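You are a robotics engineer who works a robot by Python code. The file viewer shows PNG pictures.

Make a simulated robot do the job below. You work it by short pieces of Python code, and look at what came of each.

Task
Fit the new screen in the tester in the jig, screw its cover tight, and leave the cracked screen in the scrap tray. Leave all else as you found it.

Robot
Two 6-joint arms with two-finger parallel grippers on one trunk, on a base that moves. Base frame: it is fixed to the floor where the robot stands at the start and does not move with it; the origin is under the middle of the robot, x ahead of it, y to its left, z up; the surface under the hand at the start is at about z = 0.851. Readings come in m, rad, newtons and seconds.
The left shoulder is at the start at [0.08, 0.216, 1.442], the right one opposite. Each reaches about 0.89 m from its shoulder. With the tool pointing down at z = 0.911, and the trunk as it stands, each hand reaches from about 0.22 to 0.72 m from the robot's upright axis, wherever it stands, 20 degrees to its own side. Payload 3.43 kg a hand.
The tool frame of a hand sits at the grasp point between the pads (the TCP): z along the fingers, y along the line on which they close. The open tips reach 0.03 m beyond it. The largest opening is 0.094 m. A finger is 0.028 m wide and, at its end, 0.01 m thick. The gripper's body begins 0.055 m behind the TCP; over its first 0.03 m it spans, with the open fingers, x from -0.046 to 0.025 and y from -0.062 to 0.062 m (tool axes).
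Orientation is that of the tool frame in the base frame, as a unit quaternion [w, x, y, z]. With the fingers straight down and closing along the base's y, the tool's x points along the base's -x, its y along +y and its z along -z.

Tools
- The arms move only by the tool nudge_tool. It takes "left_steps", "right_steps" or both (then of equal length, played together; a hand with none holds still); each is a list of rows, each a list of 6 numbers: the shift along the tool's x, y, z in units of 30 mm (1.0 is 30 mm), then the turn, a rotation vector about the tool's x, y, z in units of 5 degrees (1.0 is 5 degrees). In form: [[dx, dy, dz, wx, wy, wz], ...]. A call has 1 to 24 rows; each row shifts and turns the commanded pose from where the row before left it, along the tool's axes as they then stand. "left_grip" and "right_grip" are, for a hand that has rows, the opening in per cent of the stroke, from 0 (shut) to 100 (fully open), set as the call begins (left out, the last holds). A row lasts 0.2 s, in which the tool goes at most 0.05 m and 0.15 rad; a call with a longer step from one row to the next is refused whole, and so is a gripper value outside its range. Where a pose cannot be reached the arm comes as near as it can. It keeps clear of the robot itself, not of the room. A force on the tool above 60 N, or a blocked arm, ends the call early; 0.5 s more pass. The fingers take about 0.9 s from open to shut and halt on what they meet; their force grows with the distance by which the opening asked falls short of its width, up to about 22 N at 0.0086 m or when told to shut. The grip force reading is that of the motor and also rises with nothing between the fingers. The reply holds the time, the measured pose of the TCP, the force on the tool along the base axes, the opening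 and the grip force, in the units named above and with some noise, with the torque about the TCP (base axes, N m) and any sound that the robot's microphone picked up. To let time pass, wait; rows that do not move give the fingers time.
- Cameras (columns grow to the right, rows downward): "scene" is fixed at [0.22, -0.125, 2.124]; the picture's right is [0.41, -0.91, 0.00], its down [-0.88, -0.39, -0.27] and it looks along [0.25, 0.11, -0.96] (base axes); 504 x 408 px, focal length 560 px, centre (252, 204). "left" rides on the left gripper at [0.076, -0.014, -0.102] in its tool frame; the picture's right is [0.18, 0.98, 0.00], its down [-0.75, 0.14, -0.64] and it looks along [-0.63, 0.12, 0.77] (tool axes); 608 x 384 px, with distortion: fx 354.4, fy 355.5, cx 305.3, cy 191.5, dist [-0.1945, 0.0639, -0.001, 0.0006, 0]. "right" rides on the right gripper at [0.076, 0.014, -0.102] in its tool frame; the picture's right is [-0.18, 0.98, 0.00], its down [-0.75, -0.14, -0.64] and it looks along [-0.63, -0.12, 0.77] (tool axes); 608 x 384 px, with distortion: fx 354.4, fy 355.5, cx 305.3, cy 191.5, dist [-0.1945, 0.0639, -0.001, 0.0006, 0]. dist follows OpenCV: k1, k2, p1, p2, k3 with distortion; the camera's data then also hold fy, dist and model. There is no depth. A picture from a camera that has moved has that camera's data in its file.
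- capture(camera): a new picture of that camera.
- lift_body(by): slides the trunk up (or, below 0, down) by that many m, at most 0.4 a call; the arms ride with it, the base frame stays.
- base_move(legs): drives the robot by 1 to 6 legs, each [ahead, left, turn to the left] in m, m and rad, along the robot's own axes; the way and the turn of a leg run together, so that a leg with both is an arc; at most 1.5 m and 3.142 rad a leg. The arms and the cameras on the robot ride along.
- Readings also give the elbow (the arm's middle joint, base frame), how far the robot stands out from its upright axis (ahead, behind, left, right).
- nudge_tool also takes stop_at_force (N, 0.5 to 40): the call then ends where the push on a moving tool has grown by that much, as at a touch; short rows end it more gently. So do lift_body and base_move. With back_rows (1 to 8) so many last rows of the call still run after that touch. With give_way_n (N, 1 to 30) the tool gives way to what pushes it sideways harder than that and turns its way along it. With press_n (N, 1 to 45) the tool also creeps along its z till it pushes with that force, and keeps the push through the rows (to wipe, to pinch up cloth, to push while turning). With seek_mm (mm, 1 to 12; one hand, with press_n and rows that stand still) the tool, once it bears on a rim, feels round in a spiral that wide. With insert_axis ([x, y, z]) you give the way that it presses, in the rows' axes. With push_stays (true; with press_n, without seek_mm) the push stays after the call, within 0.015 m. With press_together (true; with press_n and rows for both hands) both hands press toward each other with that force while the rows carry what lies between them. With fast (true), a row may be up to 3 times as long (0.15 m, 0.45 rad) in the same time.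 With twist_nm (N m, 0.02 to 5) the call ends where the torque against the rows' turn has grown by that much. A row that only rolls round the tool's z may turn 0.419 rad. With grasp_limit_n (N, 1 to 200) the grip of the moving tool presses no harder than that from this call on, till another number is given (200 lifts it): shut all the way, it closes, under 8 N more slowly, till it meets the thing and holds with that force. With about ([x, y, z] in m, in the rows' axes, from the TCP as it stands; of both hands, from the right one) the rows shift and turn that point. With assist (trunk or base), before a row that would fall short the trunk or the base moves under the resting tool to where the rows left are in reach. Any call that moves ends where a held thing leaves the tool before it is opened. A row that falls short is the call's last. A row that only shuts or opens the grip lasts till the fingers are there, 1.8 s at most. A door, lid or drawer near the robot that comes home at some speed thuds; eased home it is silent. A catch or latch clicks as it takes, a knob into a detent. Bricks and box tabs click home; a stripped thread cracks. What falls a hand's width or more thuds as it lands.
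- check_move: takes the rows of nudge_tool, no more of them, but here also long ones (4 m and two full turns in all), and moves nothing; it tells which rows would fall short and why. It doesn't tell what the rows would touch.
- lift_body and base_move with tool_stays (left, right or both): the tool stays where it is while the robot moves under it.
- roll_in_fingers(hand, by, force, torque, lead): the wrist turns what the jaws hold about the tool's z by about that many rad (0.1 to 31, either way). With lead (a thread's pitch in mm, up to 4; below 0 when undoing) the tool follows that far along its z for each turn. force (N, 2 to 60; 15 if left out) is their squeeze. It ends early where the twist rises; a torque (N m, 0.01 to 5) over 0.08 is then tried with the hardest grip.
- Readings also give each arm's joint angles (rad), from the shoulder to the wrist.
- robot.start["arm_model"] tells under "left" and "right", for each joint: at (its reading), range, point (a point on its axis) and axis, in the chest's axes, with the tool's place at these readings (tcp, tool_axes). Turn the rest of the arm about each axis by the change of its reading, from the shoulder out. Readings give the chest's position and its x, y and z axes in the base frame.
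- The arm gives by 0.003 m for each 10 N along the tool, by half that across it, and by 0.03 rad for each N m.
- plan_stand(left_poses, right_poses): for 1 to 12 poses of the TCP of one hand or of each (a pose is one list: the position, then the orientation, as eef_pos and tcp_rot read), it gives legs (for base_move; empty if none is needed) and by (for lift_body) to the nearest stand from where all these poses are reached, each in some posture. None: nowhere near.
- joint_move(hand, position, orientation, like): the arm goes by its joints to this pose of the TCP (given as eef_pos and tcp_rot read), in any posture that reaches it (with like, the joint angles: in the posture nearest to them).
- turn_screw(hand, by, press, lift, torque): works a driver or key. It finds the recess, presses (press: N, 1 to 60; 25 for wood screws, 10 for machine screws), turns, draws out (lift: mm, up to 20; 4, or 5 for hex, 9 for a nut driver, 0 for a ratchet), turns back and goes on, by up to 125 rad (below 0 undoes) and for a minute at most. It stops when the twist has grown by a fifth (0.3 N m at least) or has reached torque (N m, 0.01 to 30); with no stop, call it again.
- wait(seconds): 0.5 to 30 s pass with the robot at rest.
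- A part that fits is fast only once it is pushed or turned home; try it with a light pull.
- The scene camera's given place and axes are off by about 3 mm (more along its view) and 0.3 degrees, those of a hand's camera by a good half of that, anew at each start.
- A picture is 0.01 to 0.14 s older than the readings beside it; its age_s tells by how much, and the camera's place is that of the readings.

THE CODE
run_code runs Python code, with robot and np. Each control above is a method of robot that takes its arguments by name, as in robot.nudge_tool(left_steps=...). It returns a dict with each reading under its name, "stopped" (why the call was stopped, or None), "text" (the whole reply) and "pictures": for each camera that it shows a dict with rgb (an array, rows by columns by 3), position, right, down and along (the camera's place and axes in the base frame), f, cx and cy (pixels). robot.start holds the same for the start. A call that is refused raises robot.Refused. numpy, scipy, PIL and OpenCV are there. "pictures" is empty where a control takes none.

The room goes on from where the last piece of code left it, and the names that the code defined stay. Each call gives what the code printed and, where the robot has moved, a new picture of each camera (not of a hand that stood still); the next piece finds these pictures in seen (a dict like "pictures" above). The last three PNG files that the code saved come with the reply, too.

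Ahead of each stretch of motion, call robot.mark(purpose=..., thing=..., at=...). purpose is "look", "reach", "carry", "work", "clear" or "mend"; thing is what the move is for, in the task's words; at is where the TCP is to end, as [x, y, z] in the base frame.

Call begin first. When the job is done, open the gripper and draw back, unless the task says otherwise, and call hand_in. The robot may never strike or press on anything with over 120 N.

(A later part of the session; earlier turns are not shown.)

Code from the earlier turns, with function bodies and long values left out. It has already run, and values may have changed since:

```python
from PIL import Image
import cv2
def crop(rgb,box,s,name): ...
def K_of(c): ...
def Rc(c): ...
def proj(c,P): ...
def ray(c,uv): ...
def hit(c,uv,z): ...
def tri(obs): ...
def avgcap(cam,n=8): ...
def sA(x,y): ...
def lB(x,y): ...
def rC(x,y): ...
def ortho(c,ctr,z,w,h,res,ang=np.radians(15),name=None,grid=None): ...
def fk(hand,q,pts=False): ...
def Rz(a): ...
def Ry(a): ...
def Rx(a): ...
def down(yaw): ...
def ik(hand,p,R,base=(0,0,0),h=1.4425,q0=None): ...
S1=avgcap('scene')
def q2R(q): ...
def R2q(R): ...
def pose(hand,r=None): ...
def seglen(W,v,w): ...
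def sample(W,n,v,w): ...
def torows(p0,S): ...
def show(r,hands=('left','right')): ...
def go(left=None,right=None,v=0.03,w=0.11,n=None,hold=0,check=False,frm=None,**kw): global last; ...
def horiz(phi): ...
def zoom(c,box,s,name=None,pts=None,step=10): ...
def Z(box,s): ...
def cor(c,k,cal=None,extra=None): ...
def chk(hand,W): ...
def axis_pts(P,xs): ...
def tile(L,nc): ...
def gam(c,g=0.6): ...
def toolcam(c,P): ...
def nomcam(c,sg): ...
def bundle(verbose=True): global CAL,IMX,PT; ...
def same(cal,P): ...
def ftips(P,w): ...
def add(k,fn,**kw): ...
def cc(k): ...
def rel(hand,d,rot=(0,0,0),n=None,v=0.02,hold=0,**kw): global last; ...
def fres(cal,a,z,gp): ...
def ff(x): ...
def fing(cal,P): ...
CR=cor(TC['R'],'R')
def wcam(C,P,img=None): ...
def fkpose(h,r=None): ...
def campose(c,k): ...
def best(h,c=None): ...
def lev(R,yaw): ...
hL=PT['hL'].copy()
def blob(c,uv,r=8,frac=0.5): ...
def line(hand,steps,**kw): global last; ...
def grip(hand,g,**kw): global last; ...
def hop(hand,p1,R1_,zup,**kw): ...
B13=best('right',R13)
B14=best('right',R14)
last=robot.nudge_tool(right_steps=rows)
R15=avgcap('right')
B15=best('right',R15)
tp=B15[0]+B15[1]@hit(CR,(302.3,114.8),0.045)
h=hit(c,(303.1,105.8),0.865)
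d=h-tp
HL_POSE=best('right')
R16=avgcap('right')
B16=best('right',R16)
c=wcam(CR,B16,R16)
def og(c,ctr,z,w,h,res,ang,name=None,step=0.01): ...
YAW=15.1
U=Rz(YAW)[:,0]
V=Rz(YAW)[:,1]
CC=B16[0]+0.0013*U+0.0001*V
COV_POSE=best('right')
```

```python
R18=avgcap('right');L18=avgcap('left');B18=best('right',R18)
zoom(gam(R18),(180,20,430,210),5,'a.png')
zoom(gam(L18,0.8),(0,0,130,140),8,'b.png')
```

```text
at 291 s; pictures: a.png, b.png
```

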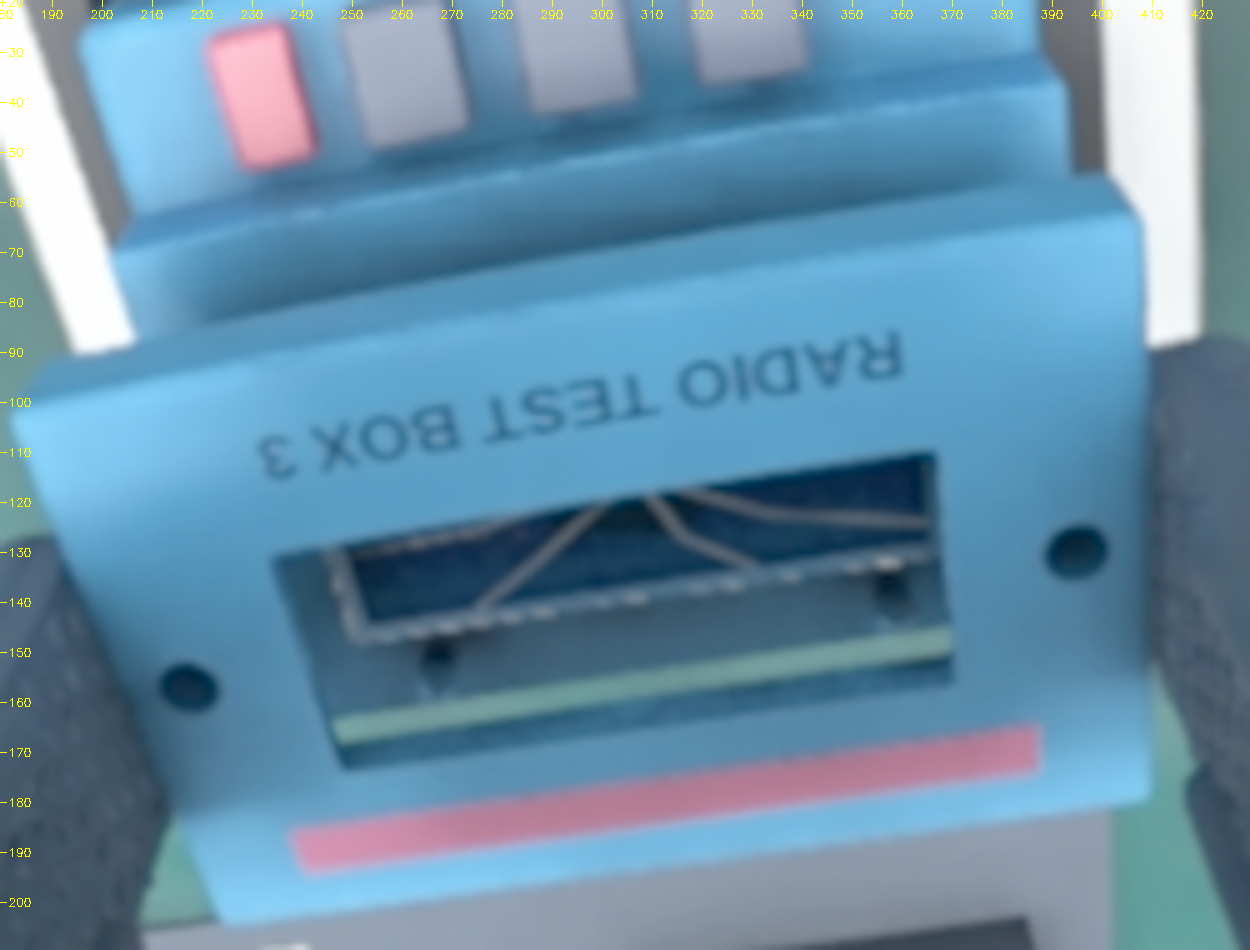

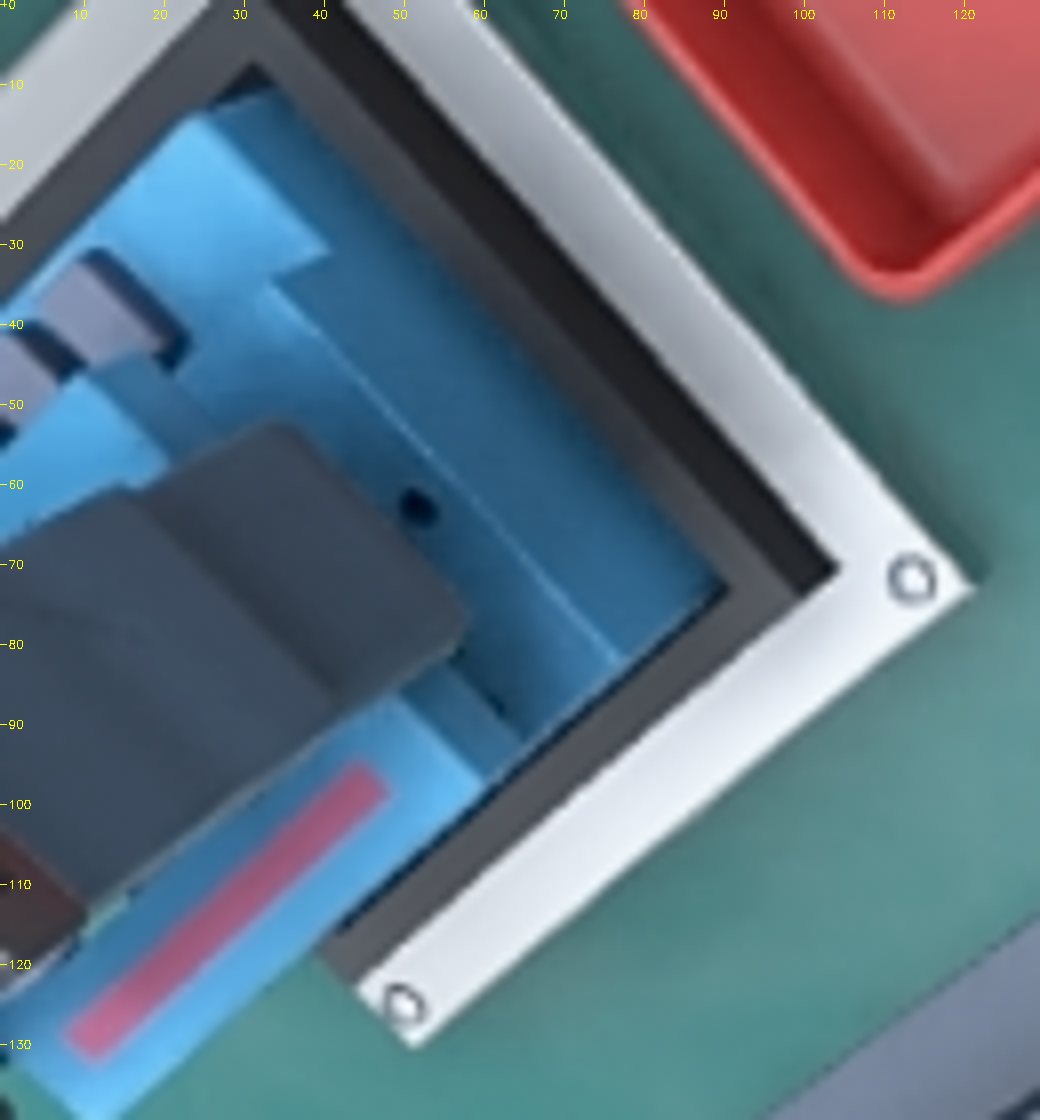

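```python
CP=0.49*U-0.256*V;print(CP)
p,R=pose('right');off=p-B18[0]
W=[(np.r_[(CP+0.02*V)[:2],0.945]+off,down(YAW)),(np.r_[CP[:2],0.925]+off,down(YAW)),(np.r_[CP[:2],0.891]+off,down(YAW))]
t=chk('right',W);assert t.startswith('every'),t
robot.mark(purpose="carry",thing="cover",at=[CP[0],CP[1],0.883])
go(right=W,v=0.025)
line('right',[(0,0,-0.002)]*6,stop_at_force=3)
```

```text
[ 0.5398 -0.1195  0.    ]
t 293.3 stopped: None
right [ 0.5386 -0.1199  0.8897] x [-0.967 -0.256 -0.   ] z [-0.     0.002 -1.   ] F [0.8, 0.5, -0.8] T [0.01, 0.01, 0.03] w 0.0883 gf 22.4
  > right joints allow a turn about the tool's z of: [3.142, -2.793]
  err right [-1.8  0.9 -0.5] [ 0.11  0.02 -0.28]
t 294.9 stopped: stopped in row 5 (right hand): the force on the tool changed by as much as was asked; the commanded pose now lies on the row's line, as far along as the tool got
right [ 0.5392 -0.1198  0.8826] x [-0.967 -0.256 -0.   ] z [-0.     0.002 -1.   ] F [-0.1, 0.5, -0.6] T [-0.01, 0.02, -0.01] w 0.0883 gf 21.9
  > right joints allow a turn about the tool's z of: [3.142, -2.793]
  > stopped in row 5 (right hand): the force on the tool changed by as much as was asked; the commanded pose now lies on the row's line, as far along as the tool got
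  best [ 0.5393 -0.1189  0.8831]
at 295 s; pictures: scene, right
```

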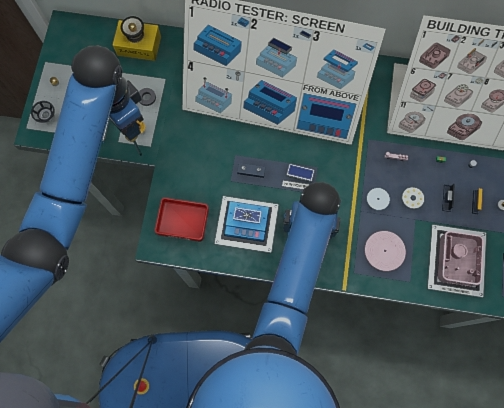

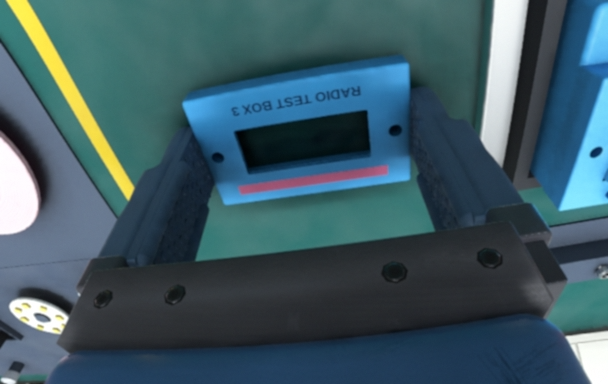

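```python
COVT_POSE=best('right');R19=avgcap('right');L19=avgcap('left')
robot.mark(purpose="clear",thing="cover",at=[CP[0],CP[1],0.91])
grip('right',100)
line('right',[(0,0,0.006),(0,0,0.014)])
robot.mark(purpose="reach",thing="cracked screen",at=[CC[0],CC[1],0.9255])
hop('right',[CC[0],CC[1],0.945],down(YAW),0.958,v=0.024,right_grip=76)
R20=avgcap('right');B20=best('right',R20)
c=wcam(CR,B20,R20)
og(c,B20[0],0.9013,0.12,0.09,0.0001,YAW,'a.png');print(B20[0])
zoom(gam(L19,0.8),(0,20,130,215),6,'b.png')
```

```text
t 295.5 stopped: None
right [ 0.54   -0.1204  0.8835] x [-0.967 -0.256 -0.   ] z [-0.     0.002 -1.   ] F [0.9, -0.3, -0.8] T [0.01, 0.0, 0.02] w 0.094 gf 0.2
  > right joints allow a turn about the tool's z of: [3.142, -2.793]
t 296.4 stopped: None
right [ 0.5388 -0.1199  0.9044] x [-0.967 -0.256 -0.   ] z [-0.     0.002 -1.   ] F [0.1, 0.6, 0.1] T [0.01, -0.02, 0.0] w 0.094 gf 0.1
  > right joints allow a turn about the tool's z of: [3.142, -2.793]
  best [ 0.5385 -0.1202  0.9046]
t 298.7 stopped: None
right [0.502  0.0201 0.9432] x [-0.965 -0.264  0.001] z [ 0.001 -0.006 -1.   ] F [-0.8, -0.5, -0.2] T [0.01, -0.02, -0.05] w 0.0709 gf 0.1
  > right joints allow a turn about the tool's z of: [2.793, -3.142]
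  err right [-0.4  1.1 -1.6] [-0.34 -0.05  0.19]
  best [0.5026 0.02   0.9443]
[0.5025 0.0201 0.9442]
at 299 s; pictures: scene, right, a.png, b.png
```

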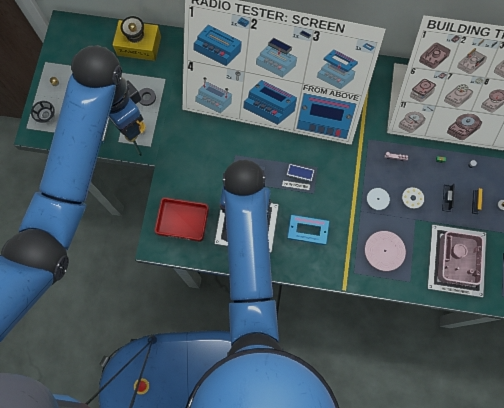

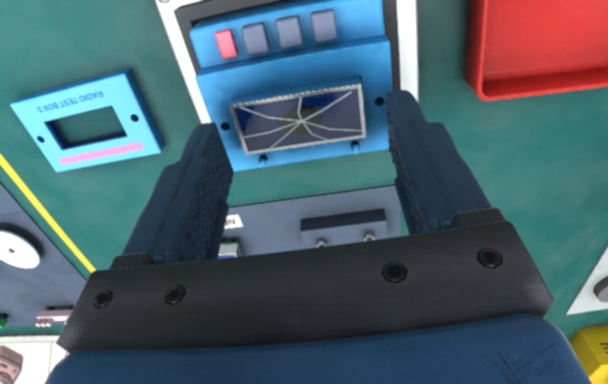

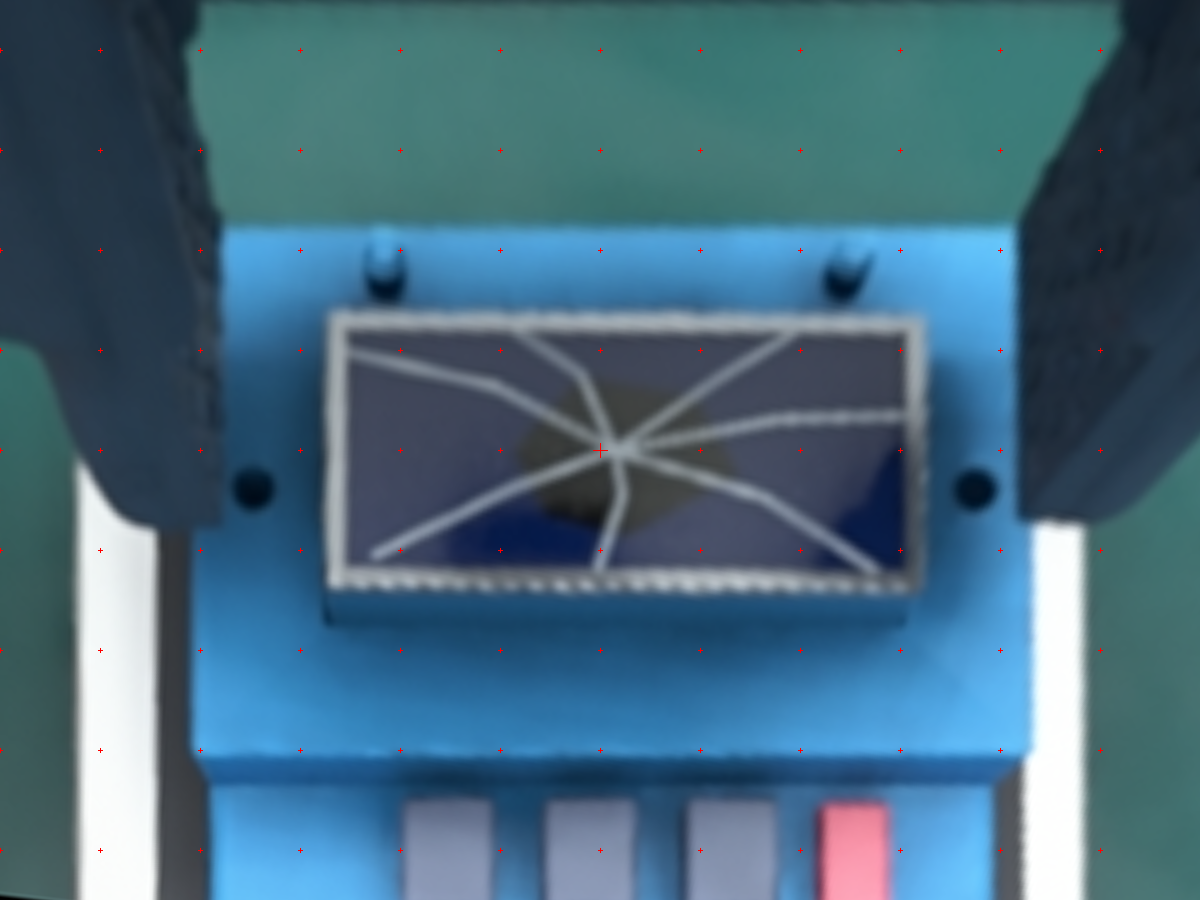

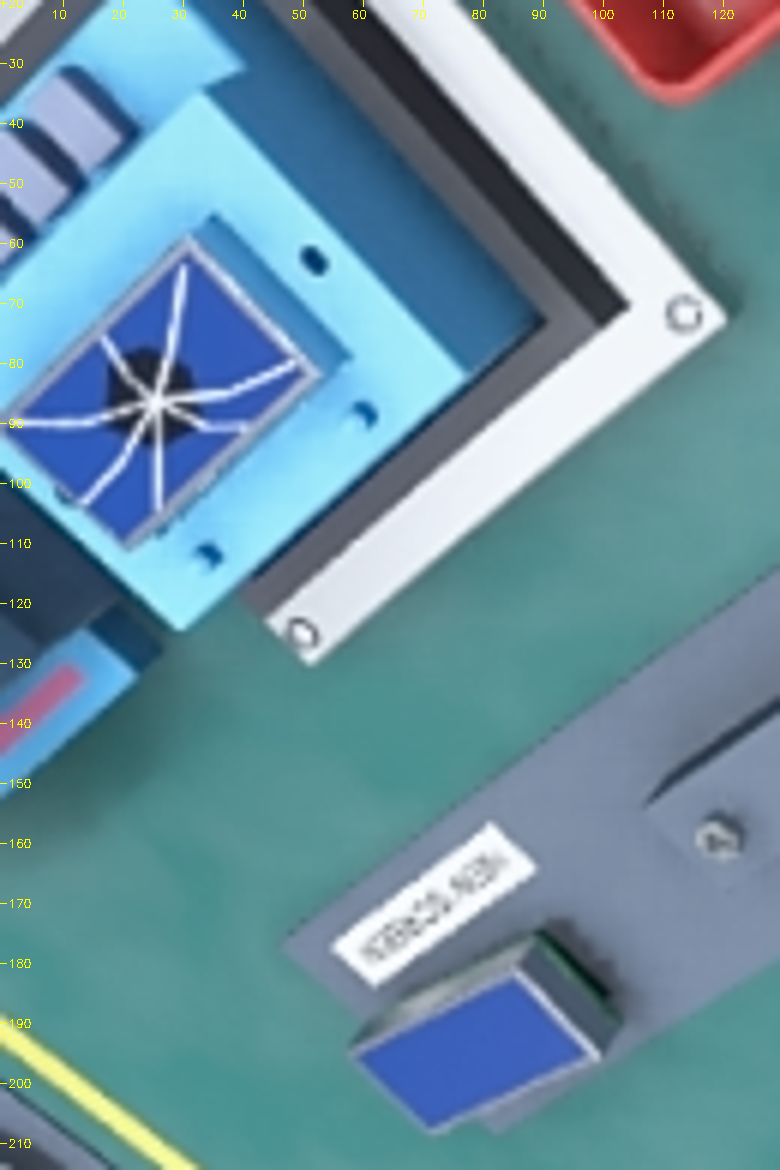

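```python
SC=B20[0]-0.0004*U-0.0026*V;SC[2]=0.9013;print(SC)
robot.mark(purpose="reach",thing="cracked screen",at=[SC[0],SC[1],0.9258])
rel('right',np.r_[SC[:2],0.9258]-B20[0],rot=lev(B20[1],14.6),v=0.01,stop_at_force=4)
assert last['stopped'] is None
grip('right',0);OLD_POSE=best('right');R21=avgcap('right');print(OLD_POSE[0])
robot.mark(purpose="work",thing="cracked screen",at=[SC[0],SC[1],0.95])
line('right',[(0,0,0.0015)]*4+[(0,0,0.003)]*2+[(0,0,0.005)]*3,stop_at_force=30)
```

```text
[0.5028 0.0175 0.9013]
t 299.9 stopped: None
right [0.5038 0.0173 0.9244] x [-0.969 -0.246  0.003] z [-0.005  0.005 -1.   ] F [-0.5, -0.1, 0.7] T [-0.02, -0.03, 0.01] w 0.0709 gf 0.1
  > right joints allow a turn about the tool's z of: [2.793, -3.142]
t 301.2 stopped: None
right [0.5039 0.0172 0.9245] x [-0.969 -0.246  0.003] z [-0.005  0.005 -1.   ] F [-0.8, 0.5, -0.6] T [0.02, 0.01, -0.03] w 0.059 gf 22.0
  > right joints allow a turn about the tool's z of: [2.793, -3.142]
[0.5033 0.017  0.9253]
t 303.4 stopped: None
right [0.5017 0.0178 0.9522] x [-0.969 -0.246  0.003] z [-0.005  0.005 -1.   ] F [-0.6, -0.9, -0.3] T [-0.05, -0.02, 0.0] w 0.059 gf 21.4
  > right joints allow a turn about the tool's z of: [2.793, -3.142]
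  best [0.503  0.0174 0.9531]
at 303 s; pictures: scene, right
```

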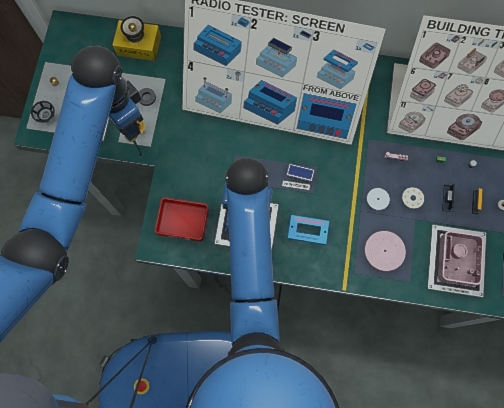

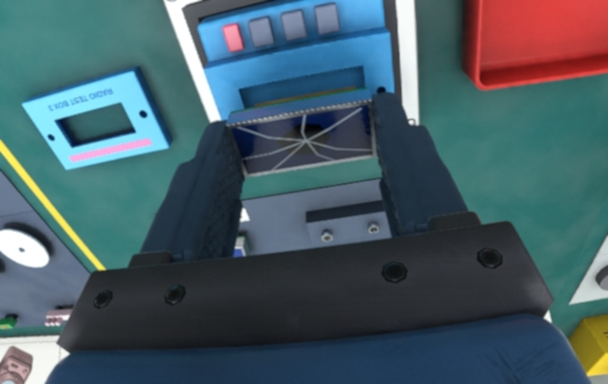

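```python
R22=avgcap('right');B22=best('right',R22);L22=avgcap('left')
cs=cor(S1,'S');c14=wcam(CR,B14);c13=wcam(CR,B13)
T=[tri([(cs,(207.5,204.5)),(c14,(190,101)),(c13,(411,98))]),tri([(cs,(163.5,198)),(c14,(61,166)),(c13,(582,79))]),tri([(cs,(155.8,232.5)),(c14,(134,243))])]
for t_ in T: print(t_)
TRAY=(T[0][0]+T[2][0])/2;print(TRAY)
assert np.linalg.norm(TRAY[:2]-[0.44,0.155])<0.02
p,R=pose('right');off=p-B22[0]
W=[(np.r_[(TRAY-0.02*V)[:2],0.953]+off,down(YAW)),(np.r_[TRAY[:2],0.935]+off,down(YAW)),(np.r_[TRAY[:2],0.907]+off,down(YAW))]
t=chk('right',W);assert t.startswith('every'),t
robot.mark(purpose="carry",thing="cracked screen",at=[TRAY[0],TRAY[1],0.896])
go(right=W,v=0.025)
if last['stopped'] is None: line('right',[(0,0,-0.002)]*8,stop_at_force=3)
L23=avgcap('left');R23=avgcap('right');B23=best('right',R23)
zoom(gam(L23,0.8),(0,20,130,215),6,'b.png')
```

```text
(array([0.4932, 0.1152, 0.8714]), [array([-0.7, -0.2]), array([1.6, 0.1]), array([-1.6,  0.7])])
(array([0.4648, 0.2115, 0.8779]), [array([-0., -0.]), array([-0.6,  0.4]), array([-0.9, -0.3])])
(array([0.3861, 0.1932, 0.8728]), [array([-0.2, -0.3]), array([1.2, 0. ])])
[0.4396 0.1542 0.8721]
t 305.7 stopped: None
right [0.4387 0.1551 0.9056] x [-0.965 -0.262  0.   ] z [ 0.    -0.002 -1.   ] F [-0.6, 0.3, -0.2] T [0.0, 0.0, -0.02] w 0.059 gf 22.1
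  > right joints allow a turn about the tool's z of: [2.269, -3.491]
  err right [ 0.3  0.1 -0.5] [-0.11 -0.02  0.07]
t 307.6 stopped: None
right [0.4394 0.1531 0.8891] x [-0.965 -0.262  0.   ] z [ 0.    -0.002 -1.   ] F [0.2, -0.2, -0.8] T [0.04, 0.01, 0.04] w 0.059 gf 22.0
  > right joints allow a turn about the tool's z of: [2.269, -3.491]
  best [0.4397 0.1529 0.8903]
at 308 s; pictures: scene, right, b.png
```

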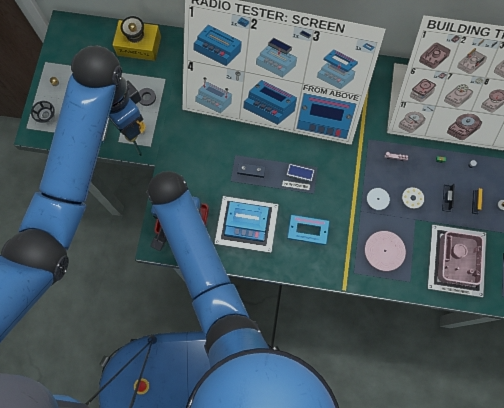

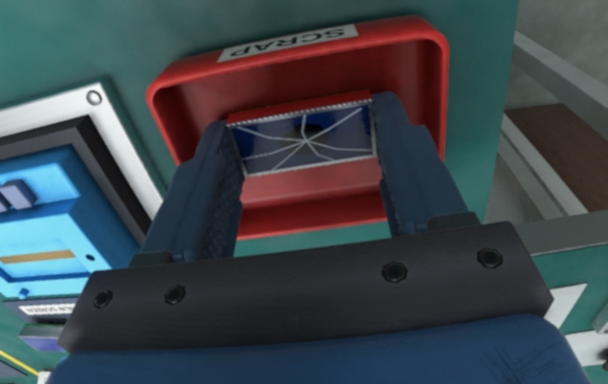

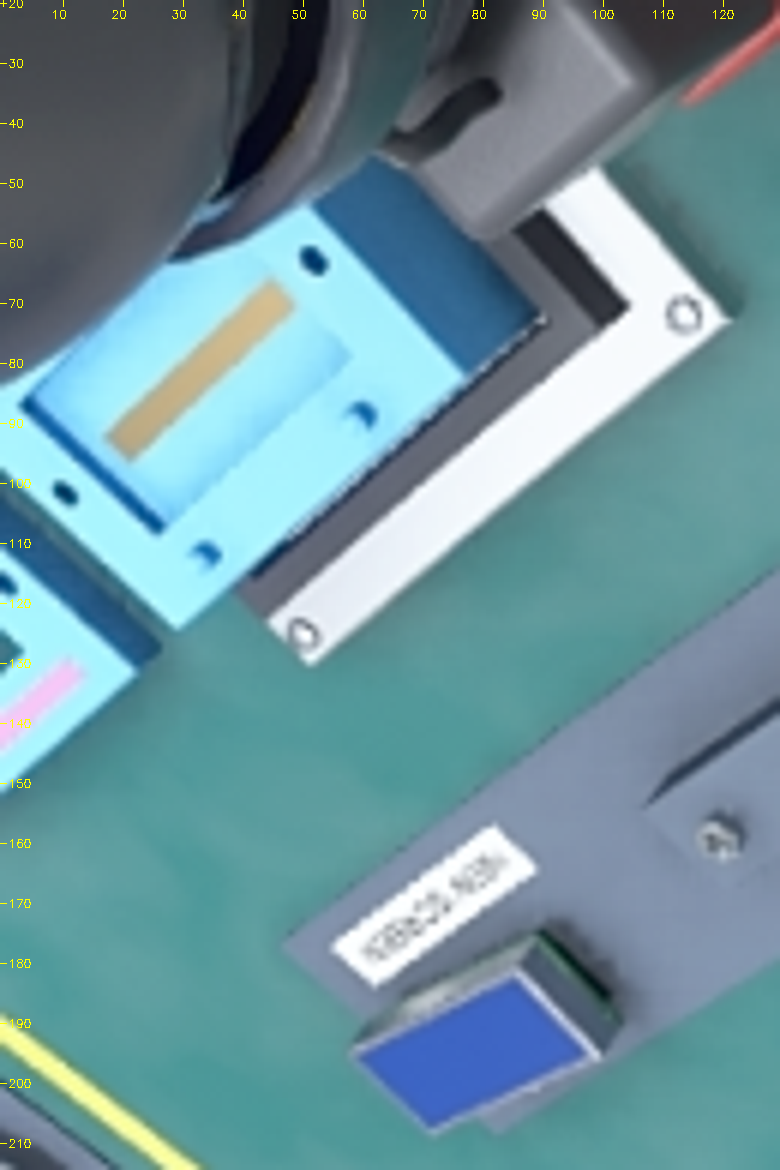

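```python
line('right',[(0,0,-0.0015)]*4,stop_at_force=3)
assert last['stopped'] is not None
robot.mark(purpose="clear",thing="cracked screen",at=[TRAY[0],TRAY[1],0.93])
grip('right',74)
line('right',[(0,0,0.008),(0,0,0.018)])
NS=np.mean([PT[k] for k in ('scrBL','scrBR','scrTR','scrTL')],0)+[0.0005,0.0005,0]
e=(PT['scrBL']-PT['scrBR']+PT['scrTL']-PT['scrTR']);nyaw=np.degrees(np.arctan2(e[1],e[0]))-90;print(NS,nyaw)
robot.mark(purpose="reach",thing="new screen",at=[NS[0],NS[1],0.894])
p,R=pose('right')
W=[(p+[0.003,-0.003,0.025],R),((0.47,0.125,0.958),down(14)),((0.60,0.0,0.955),down(11)),((NS[0]-0.008,NS[1]+0.008,0.935),down(nyaw)),((NS[0],NS[1],0.914),down(nyaw))]
t=chk('right',W);assert t.startswith('every'),t
go(right=W,v=0.03)
R24=avgcap('right');B24=best('right',R24);L24=avgcap('left');S24=avgcap('scene')
c=wcam(CR,B24,R24)
og(c,B24[0],0.8703,0.12,0.09,0.0001,nyaw,'a.png');print(B24[0])
```

```text
t 308.7 stopped: stopped in row 3 (right hand): the force on the tool changed by as much as was asked; the commanded pose now lies on the row's line, as far along as the tool got
right [0.4393 0.1546 0.8892] x [-0.965 -0.262  0.002] z [-0.002 -0.002 -1.   ] F [0.1, -0.1, 1.9] T [0.03, 0.07, 0.02] w 0.059 gf 21.9
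  > right joints allow a turn about the tool's z of: [2.269, -3.491]
  > stopped in row 3 (right hand): the force on the tool changed by as much as was asked; the commanded pose now lies on the row's line, as far along as the tool got
  best [0.4398 0.1539 0.8896]
t 309.5 stopped: None
right [0.4381 0.1539 0.8887] x [-0.965 -0.262  0.002] z [-0.002 -0.    -1.   ] F [-1.0, 0.3, -0.5] T [0.0, 0.04, -0.02] w 0.0699 gf 0.1
  > right joints allow a turn about the tool's z of: [2.269, -3.491]
t 310.5 stopped: None
right [0.4385 0.1535 0.9161] x [-0.965 -0.262  0.002] z [-0.002 -0.    -1.   ] F [-1.1, 0.1, 0.0] T [-0.01, -0.03, -0.02] w 0.0699 gf 0.0
  > right joints allow a turn about the tool's z of: [2.269, -3.491]
  best [0.439  0.1531 0.9157]
[ 0.6547 -0.0499  0.8703] 9.455280830890516
t 313.7 stopped: None
right [ 0.6561 -0.0495  0.9134] x [-0.986 -0.167  0.002] z [-0.002 -0.002 -1.   ] F [0.5, 1.4, -0.1] T [0.01, -0.04, -0.02] w 0.0699 gf 0.0
  > right joints allow a turn about the tool's z of: [2.967, -2.967]
  err right [ 1.4  0.4 -0.6] [-0.12  0.1   0.19]
[ 0.6562 -0.0499  0.9156]
at 314 s; pictures: scene, right, a.png
```

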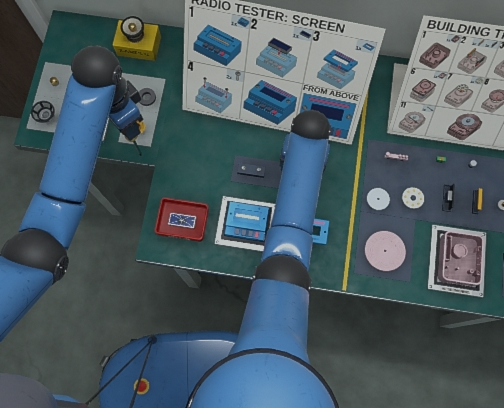

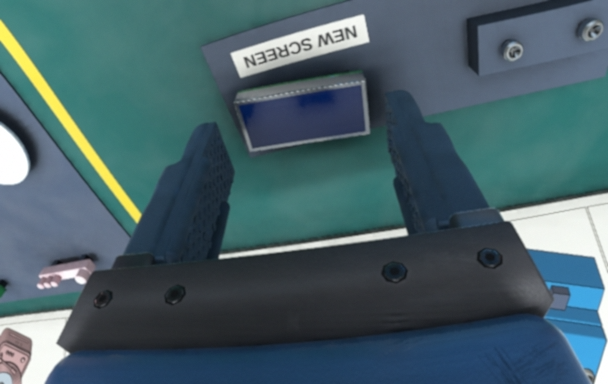

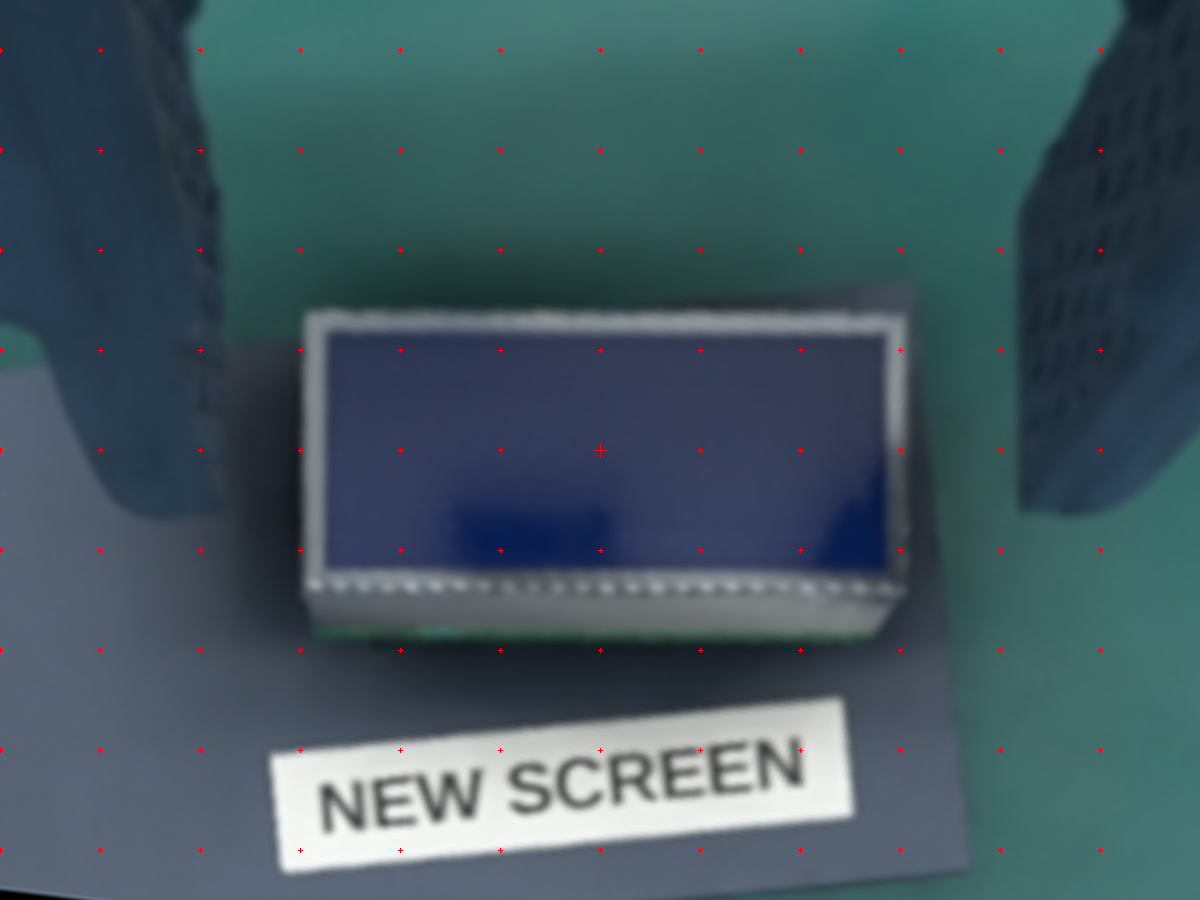

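```python
d=Rz(nyaw)@np.array([-0.001,-0.00045,-0.0202])
robot.mark(purpose="reach",thing="new screen",at=list(B24[0]+d))
rel('right',d,rot=lev(B24[1],9.05),v=0.01,stop_at_force=4)
assert last['stopped'] is None
grip('right',0)
assert 0.056<last['right_gripper_width']<0.062
robot.mark(purpose="carry",thing="new screen",at=list(OLD_POSE[0]))
line('right',[(0,0,0.005),(0,0,0.012)])
hop('right',np.r_[OLD_POSE[0][:2],0.946],down(14.8),0.96,v=0.025)
R25=avgcap('right');B25=best('right',R25);L25=avgcap('left')
Image.fromarray(tile([zoom(gam(R25),(180,0,430,190),4,step=20),zoom(gam(R22),(180,0,430,190),4,step=20)],1)).save('a.png')
```

```text
t 314.8 stopped: None
right [ 0.6545 -0.0487  0.8933] x [-0.988 -0.156 -0.004] z [ 0.004  0.    -1.   ] F [0.7, -0.5, 0.4] T [-0.02, 0.01, 0.01] w 0.0699 gf 0.0
  > right joints allow a turn about the tool's z of: [2.967, -2.967]
t 316.3 stopped: None
right [ 0.6545 -0.0489  0.8931] x [-0.988 -0.156 -0.002] z [ 0.002 -0.002 -1.   ] F [-0.5, -0.5, 0.7] T [-0.01, 0.0, -0.01] w 0.0587 gf 21.7
  > right joints allow a turn about the tool's z of: [2.967, -2.967]
t 317.3 stopped: None
right [ 0.6545 -0.0499  0.9112] x [-0.988 -0.156 -0.002] z [ 0.002 -0.002 -1.   ] F [-0.2, -0.6, -1.1] T [-0.01, 0.02, -0.04] w 0.0587 gf 22.2
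  > right joints allow a turn about the tool's z of: [2.967, -2.967]
  best [ 0.655  -0.0502  0.9119]
t 319.6 stopped: None
right [0.5039 0.0189 0.9444] x [-0.967 -0.256 -0.002] z [ 0.002  0.    -1.   ] F [-0.2, -0.1, -0.1] T [0.02, 0.0, 0.0] w 0.0587 gf 21.3
  > right joints allow a turn about the tool's z of: [2.793, -3.142]
  err right [ 1.1  1.6 -0.9] [ 0.01 -0.11  0.02]
  best [0.5039 0.0179 0.9453]
at 320 s; pictures: scene, right, a.png
```

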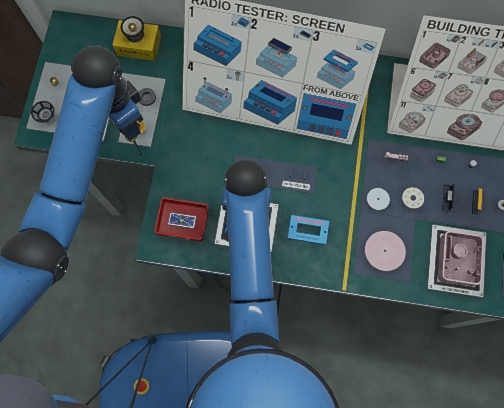

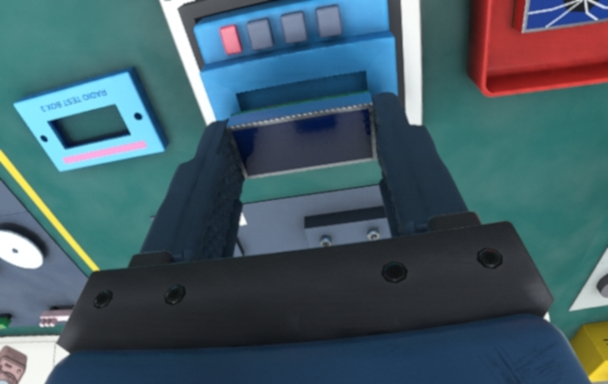

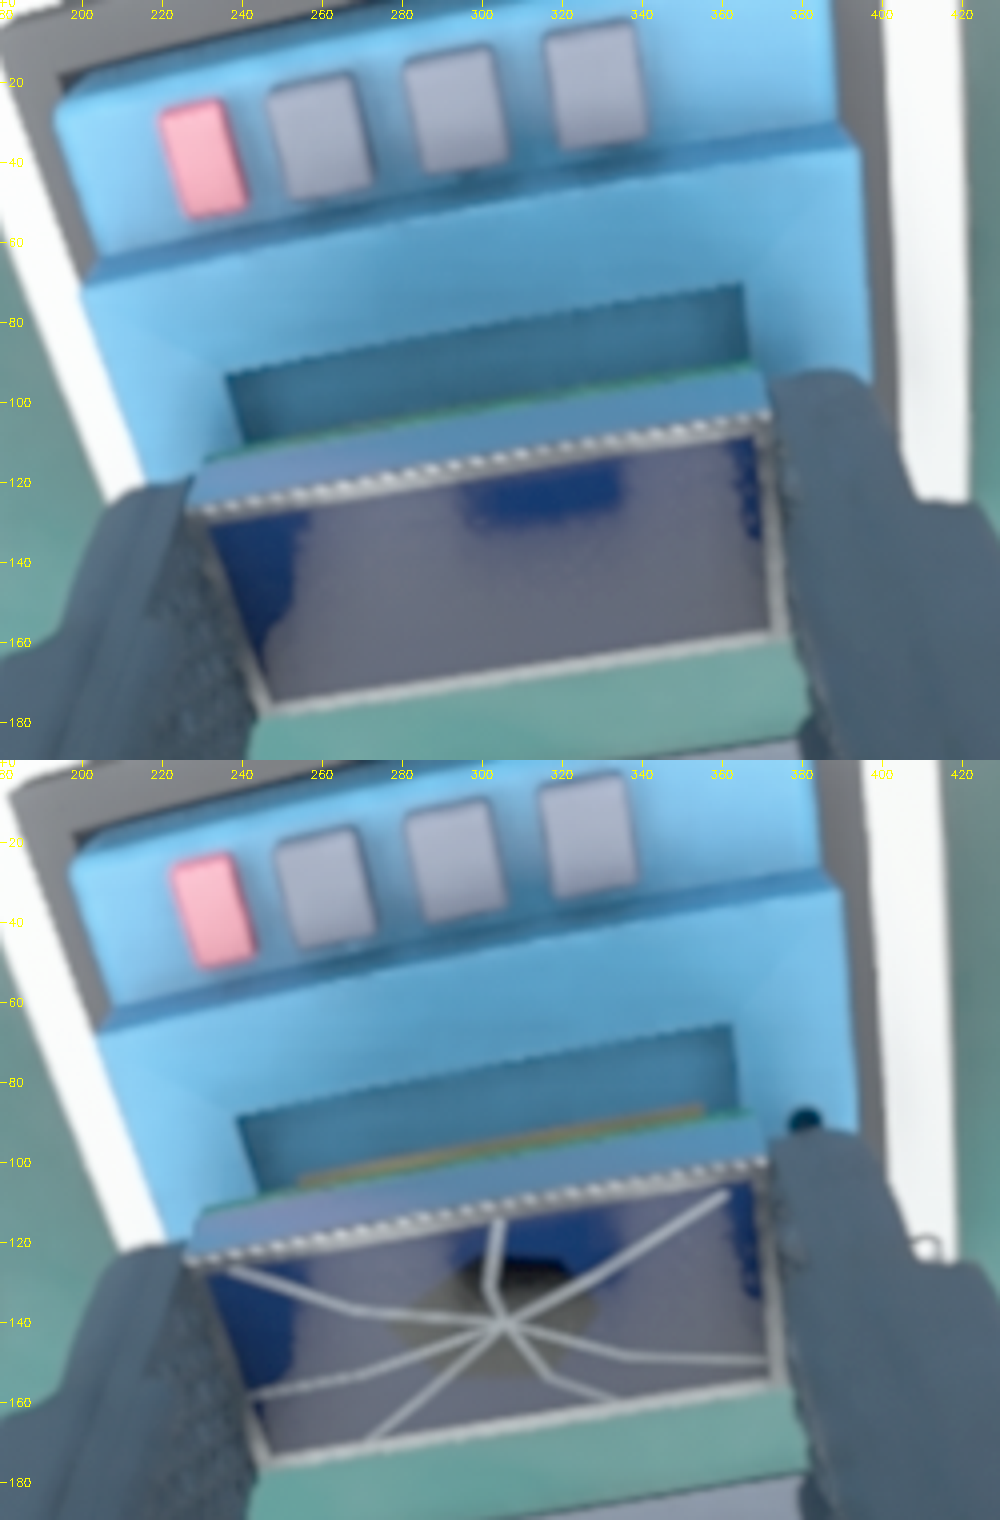

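```python
from scipy.ndimage import map_coordinates, gaussian_filter1d
def edge(c,a,b,ch=None,half=0.0015,n=15,sign=0):
    # find the image edge near the level 3D segment a-b; returns 3D points on it (same height)
    a,b=np.array(a),np.array(b);t=(b-a)/np.linalg.norm(b-a);nn=np.array([-t[1],t[0],0]);s=np.linspace(-half,half,61);img=c['rgb'].astype(float)
    img=img.mean(2) if ch is None else img@np.array(ch,float);out=[]
    for k in np.linspace(0,1,n):
        prof=0
        for dk in np.linspace(-.5,.5,5)/n:
            uv=proj(c,a+(b-a)*(k+dk)+s[:,None]*nn);prof=prof+map_coordinates(img,[uv[:,1],uv[:,0]],order=1)
        g_=gaussian_filter1d(prof,4,order=1);g_=np.abs(g_) if sign==0 else np.clip(sign*g_,0,None);w=np.clip(g_-0.6*g_.max(),0,None)
        out.append(a+(b-a)*k+nn*(w@s/w.sum()))
    return np.array(out)
def W_(u,v,z,o=None): o=SC if o is None else o;return np.r_[(o+u*U+v*V)[:2],z]
def rep(name,E,o=None):
    o=SC if o is None else o;u=(E-o)@U;v=(E-o)@V
    if np.ptp(v)>np.ptp(u): k=np.polyfit(v,u,1);print(name,'u=%.2f yaw=%.2f sd=%.2f'%(k[1]*1e3,YAW-np.degrees(k[0]),np.std(u-np.polyval(k,v))*1e3));return k[1]
    print(name,'v=%.2f sd=%.2f'%(v.mean()*1e3,v.std()*1e3));return v.mean()
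for nm,B,I in (('new',B25,R25),('old',B22,R22)):
    c=wcam(CR,B,I);print('==',nm,'tcp u,v',(B[0]-SC)@U*1e3,(B[0]-SC)@V*1e3,B[0][2]);zb=0.8943
    rep('pocket near',edge(c,W_(-.0145,-.027,zb),W_(-.0145,.027,zb),half=.002))
    rep('pocket R',edge(c,W_(-.013,-.0305,zb),W_(-.008,-.0305,zb),n=4,half=.002))
    rep('pocket L',edge(c,W_(-.013,.0305,zb),W_(-.008,.0305,zb),n=4,half=.002))
    rep('body R',edge(c,W_(-.025,-.044,zb),W_(-.008,-.044,zb),n=5,half=.002,ch=(-1,0,1)))
    rep('body L',edge(c,W_(-.025,.044,zb),W_(-.008,.044,zb),n=5,half=.002,ch=(-1,0,1)))
    zt=B[0][2]-0.0235
    rep('scr far',edge(c,W_(.0125,-.026,zt,B[0]),W_(.0125,.026,zt,B[0]),half=.0015,sign=-1))
    rep('scr near inner',edge(c,W_(-.0115,-.026,zt,B[0]),W_(-.0115,.026,zt,B[0]),half=.0015,sign=1))
    rep('scr R inner',edge(c,W_(-.009,-.028,zt,B[0]),W_(.006,-.028,zt,B[0]),n=5,half=.0013,sign=-1))
    rep('scr L inner',edge(c,W_(-.009,.028,zt,B[0]),W_(.006,.028,zt,B[0]),n=5,half=.0013,sign=1))
c=wcam(CR,B25,R25)
Image.fromarray(np.vstack([og(c,SC,0.8943,0.11,0.06,0.0001,YAW),og(c,SC,B25[0][2]-0.0235,0.11,0.05,0.0001,YAW)])).save('a.png')
```

```text
== new tcp u,v 0.8618645802647011 0.19420651191856886 0.94527530695529
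pocket near u=-15.02 yaw=14.87 sd=0.03
pocket R v=-29.81 sd=0.03
pocket L v=31.17 sd=0.02
body R v=-43.23 sd=0.03
body L v=45.08 sd=0.02
scr far u=13.39 yaw=14.84 sd=0.02
scr near inner u=-10.50 yaw=14.21 sd=0.21
scr R inner v=-28.10 sd=0.02
scr L inner v=28.06 sd=0.05
== old tcp u,v 0.07119065103784322 -0.4726451123449714 0.9531256225523657
pocket near u=-15.32 yaw=14.79 sd=0.03
pocket R v=-30.04 sd=0.02
pocket L v=30.89 sd=0.04
body R v=-43.58 sd=0.04
body L v=44.83 sd=0.04
scr far u=11.43 yaw=14.92 sd=0.02
scr near inner u=-12.27 yaw=15.65 sd=0.52
scr R inner v=-28.30 sd=0.03
scr L inner v=27.57 sd=0.08
at 320 s; pictures: a.png
```

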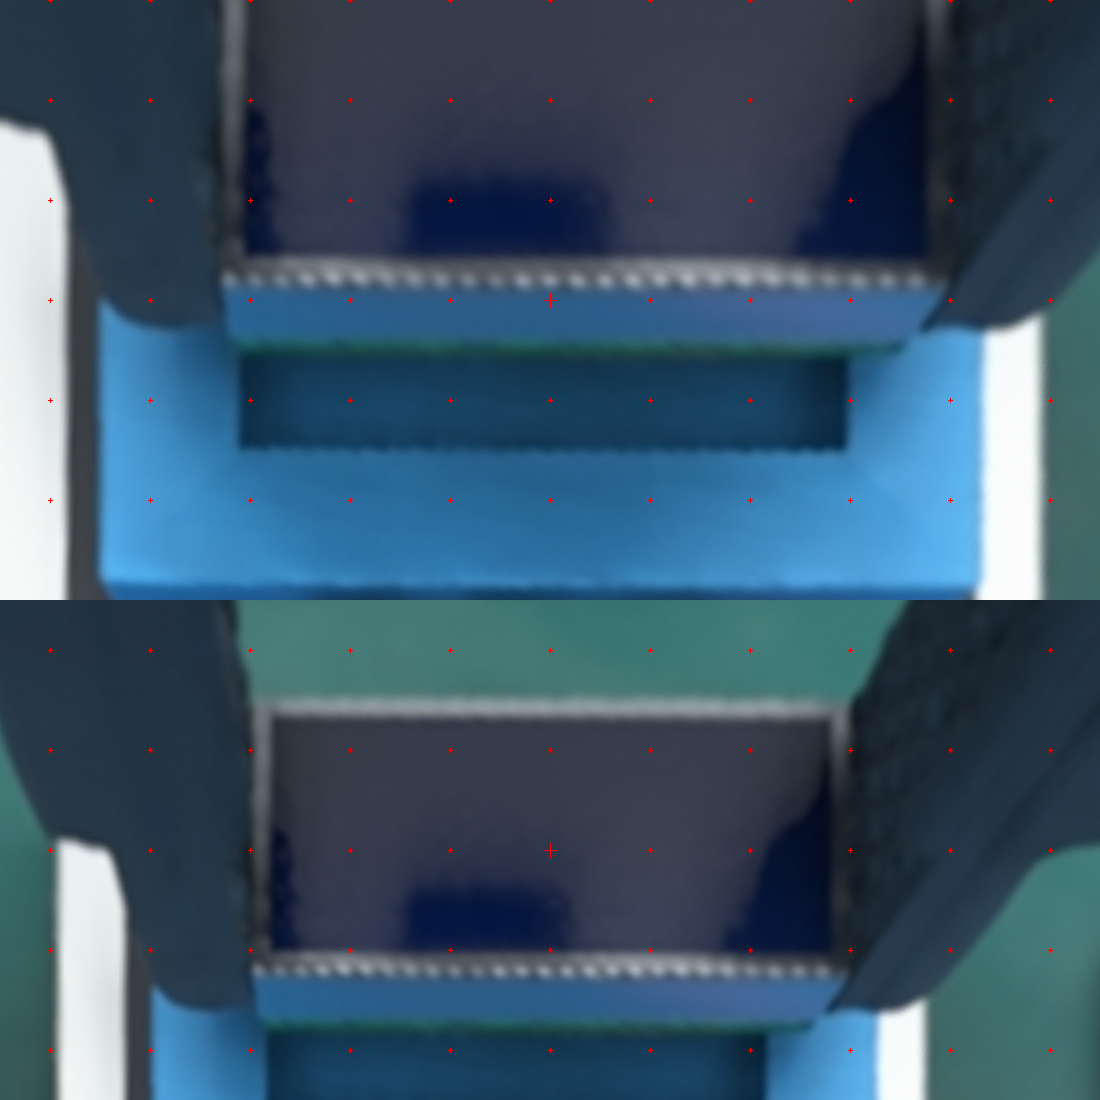

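```python
robot.mark(purpose="carry",thing="new screen",at=[0.502,0.018,0.9245])
line('right',[-0.0018*U+0.0006*V+[0,0,-0.006],(0,0,-0.005)]+[(0,0,-0.0015)]*9,stop_at_force=3)
R26=avgcap('right')
Image.fromarray(tile([zoom(gam(R26),(180,30,430,190),4,step=20),zoom(gam(R21),(180,30,430,190),4,step=20)],1)).save('a.png')
```

```text
t 321.7 stopped: stopped in row 8 (right hand): the force on the tool changed by as much as was asked; the commanded pose now lies on the row's line, as far along as the tool got
right [0.5014 0.019  0.9278] x [-0.967 -0.256  0.   ] z [ 0.    -0.002 -1.   ] F [-0.1, 0.5, -0.3] T [0.01, 0.04, 0.0] w 0.0587 gf 21.9
  > right joints allow a turn about the tool's z of: [2.793, -3.142]
  > stopped in row 8 (right hand): the force on the tool changed by as much as was asked; the commanded pose now lies on the row's line, as far along as the tool got
  best [0.5016 0.0177 0.9284]
at 322 s; pictures: scene, right, a.png
```

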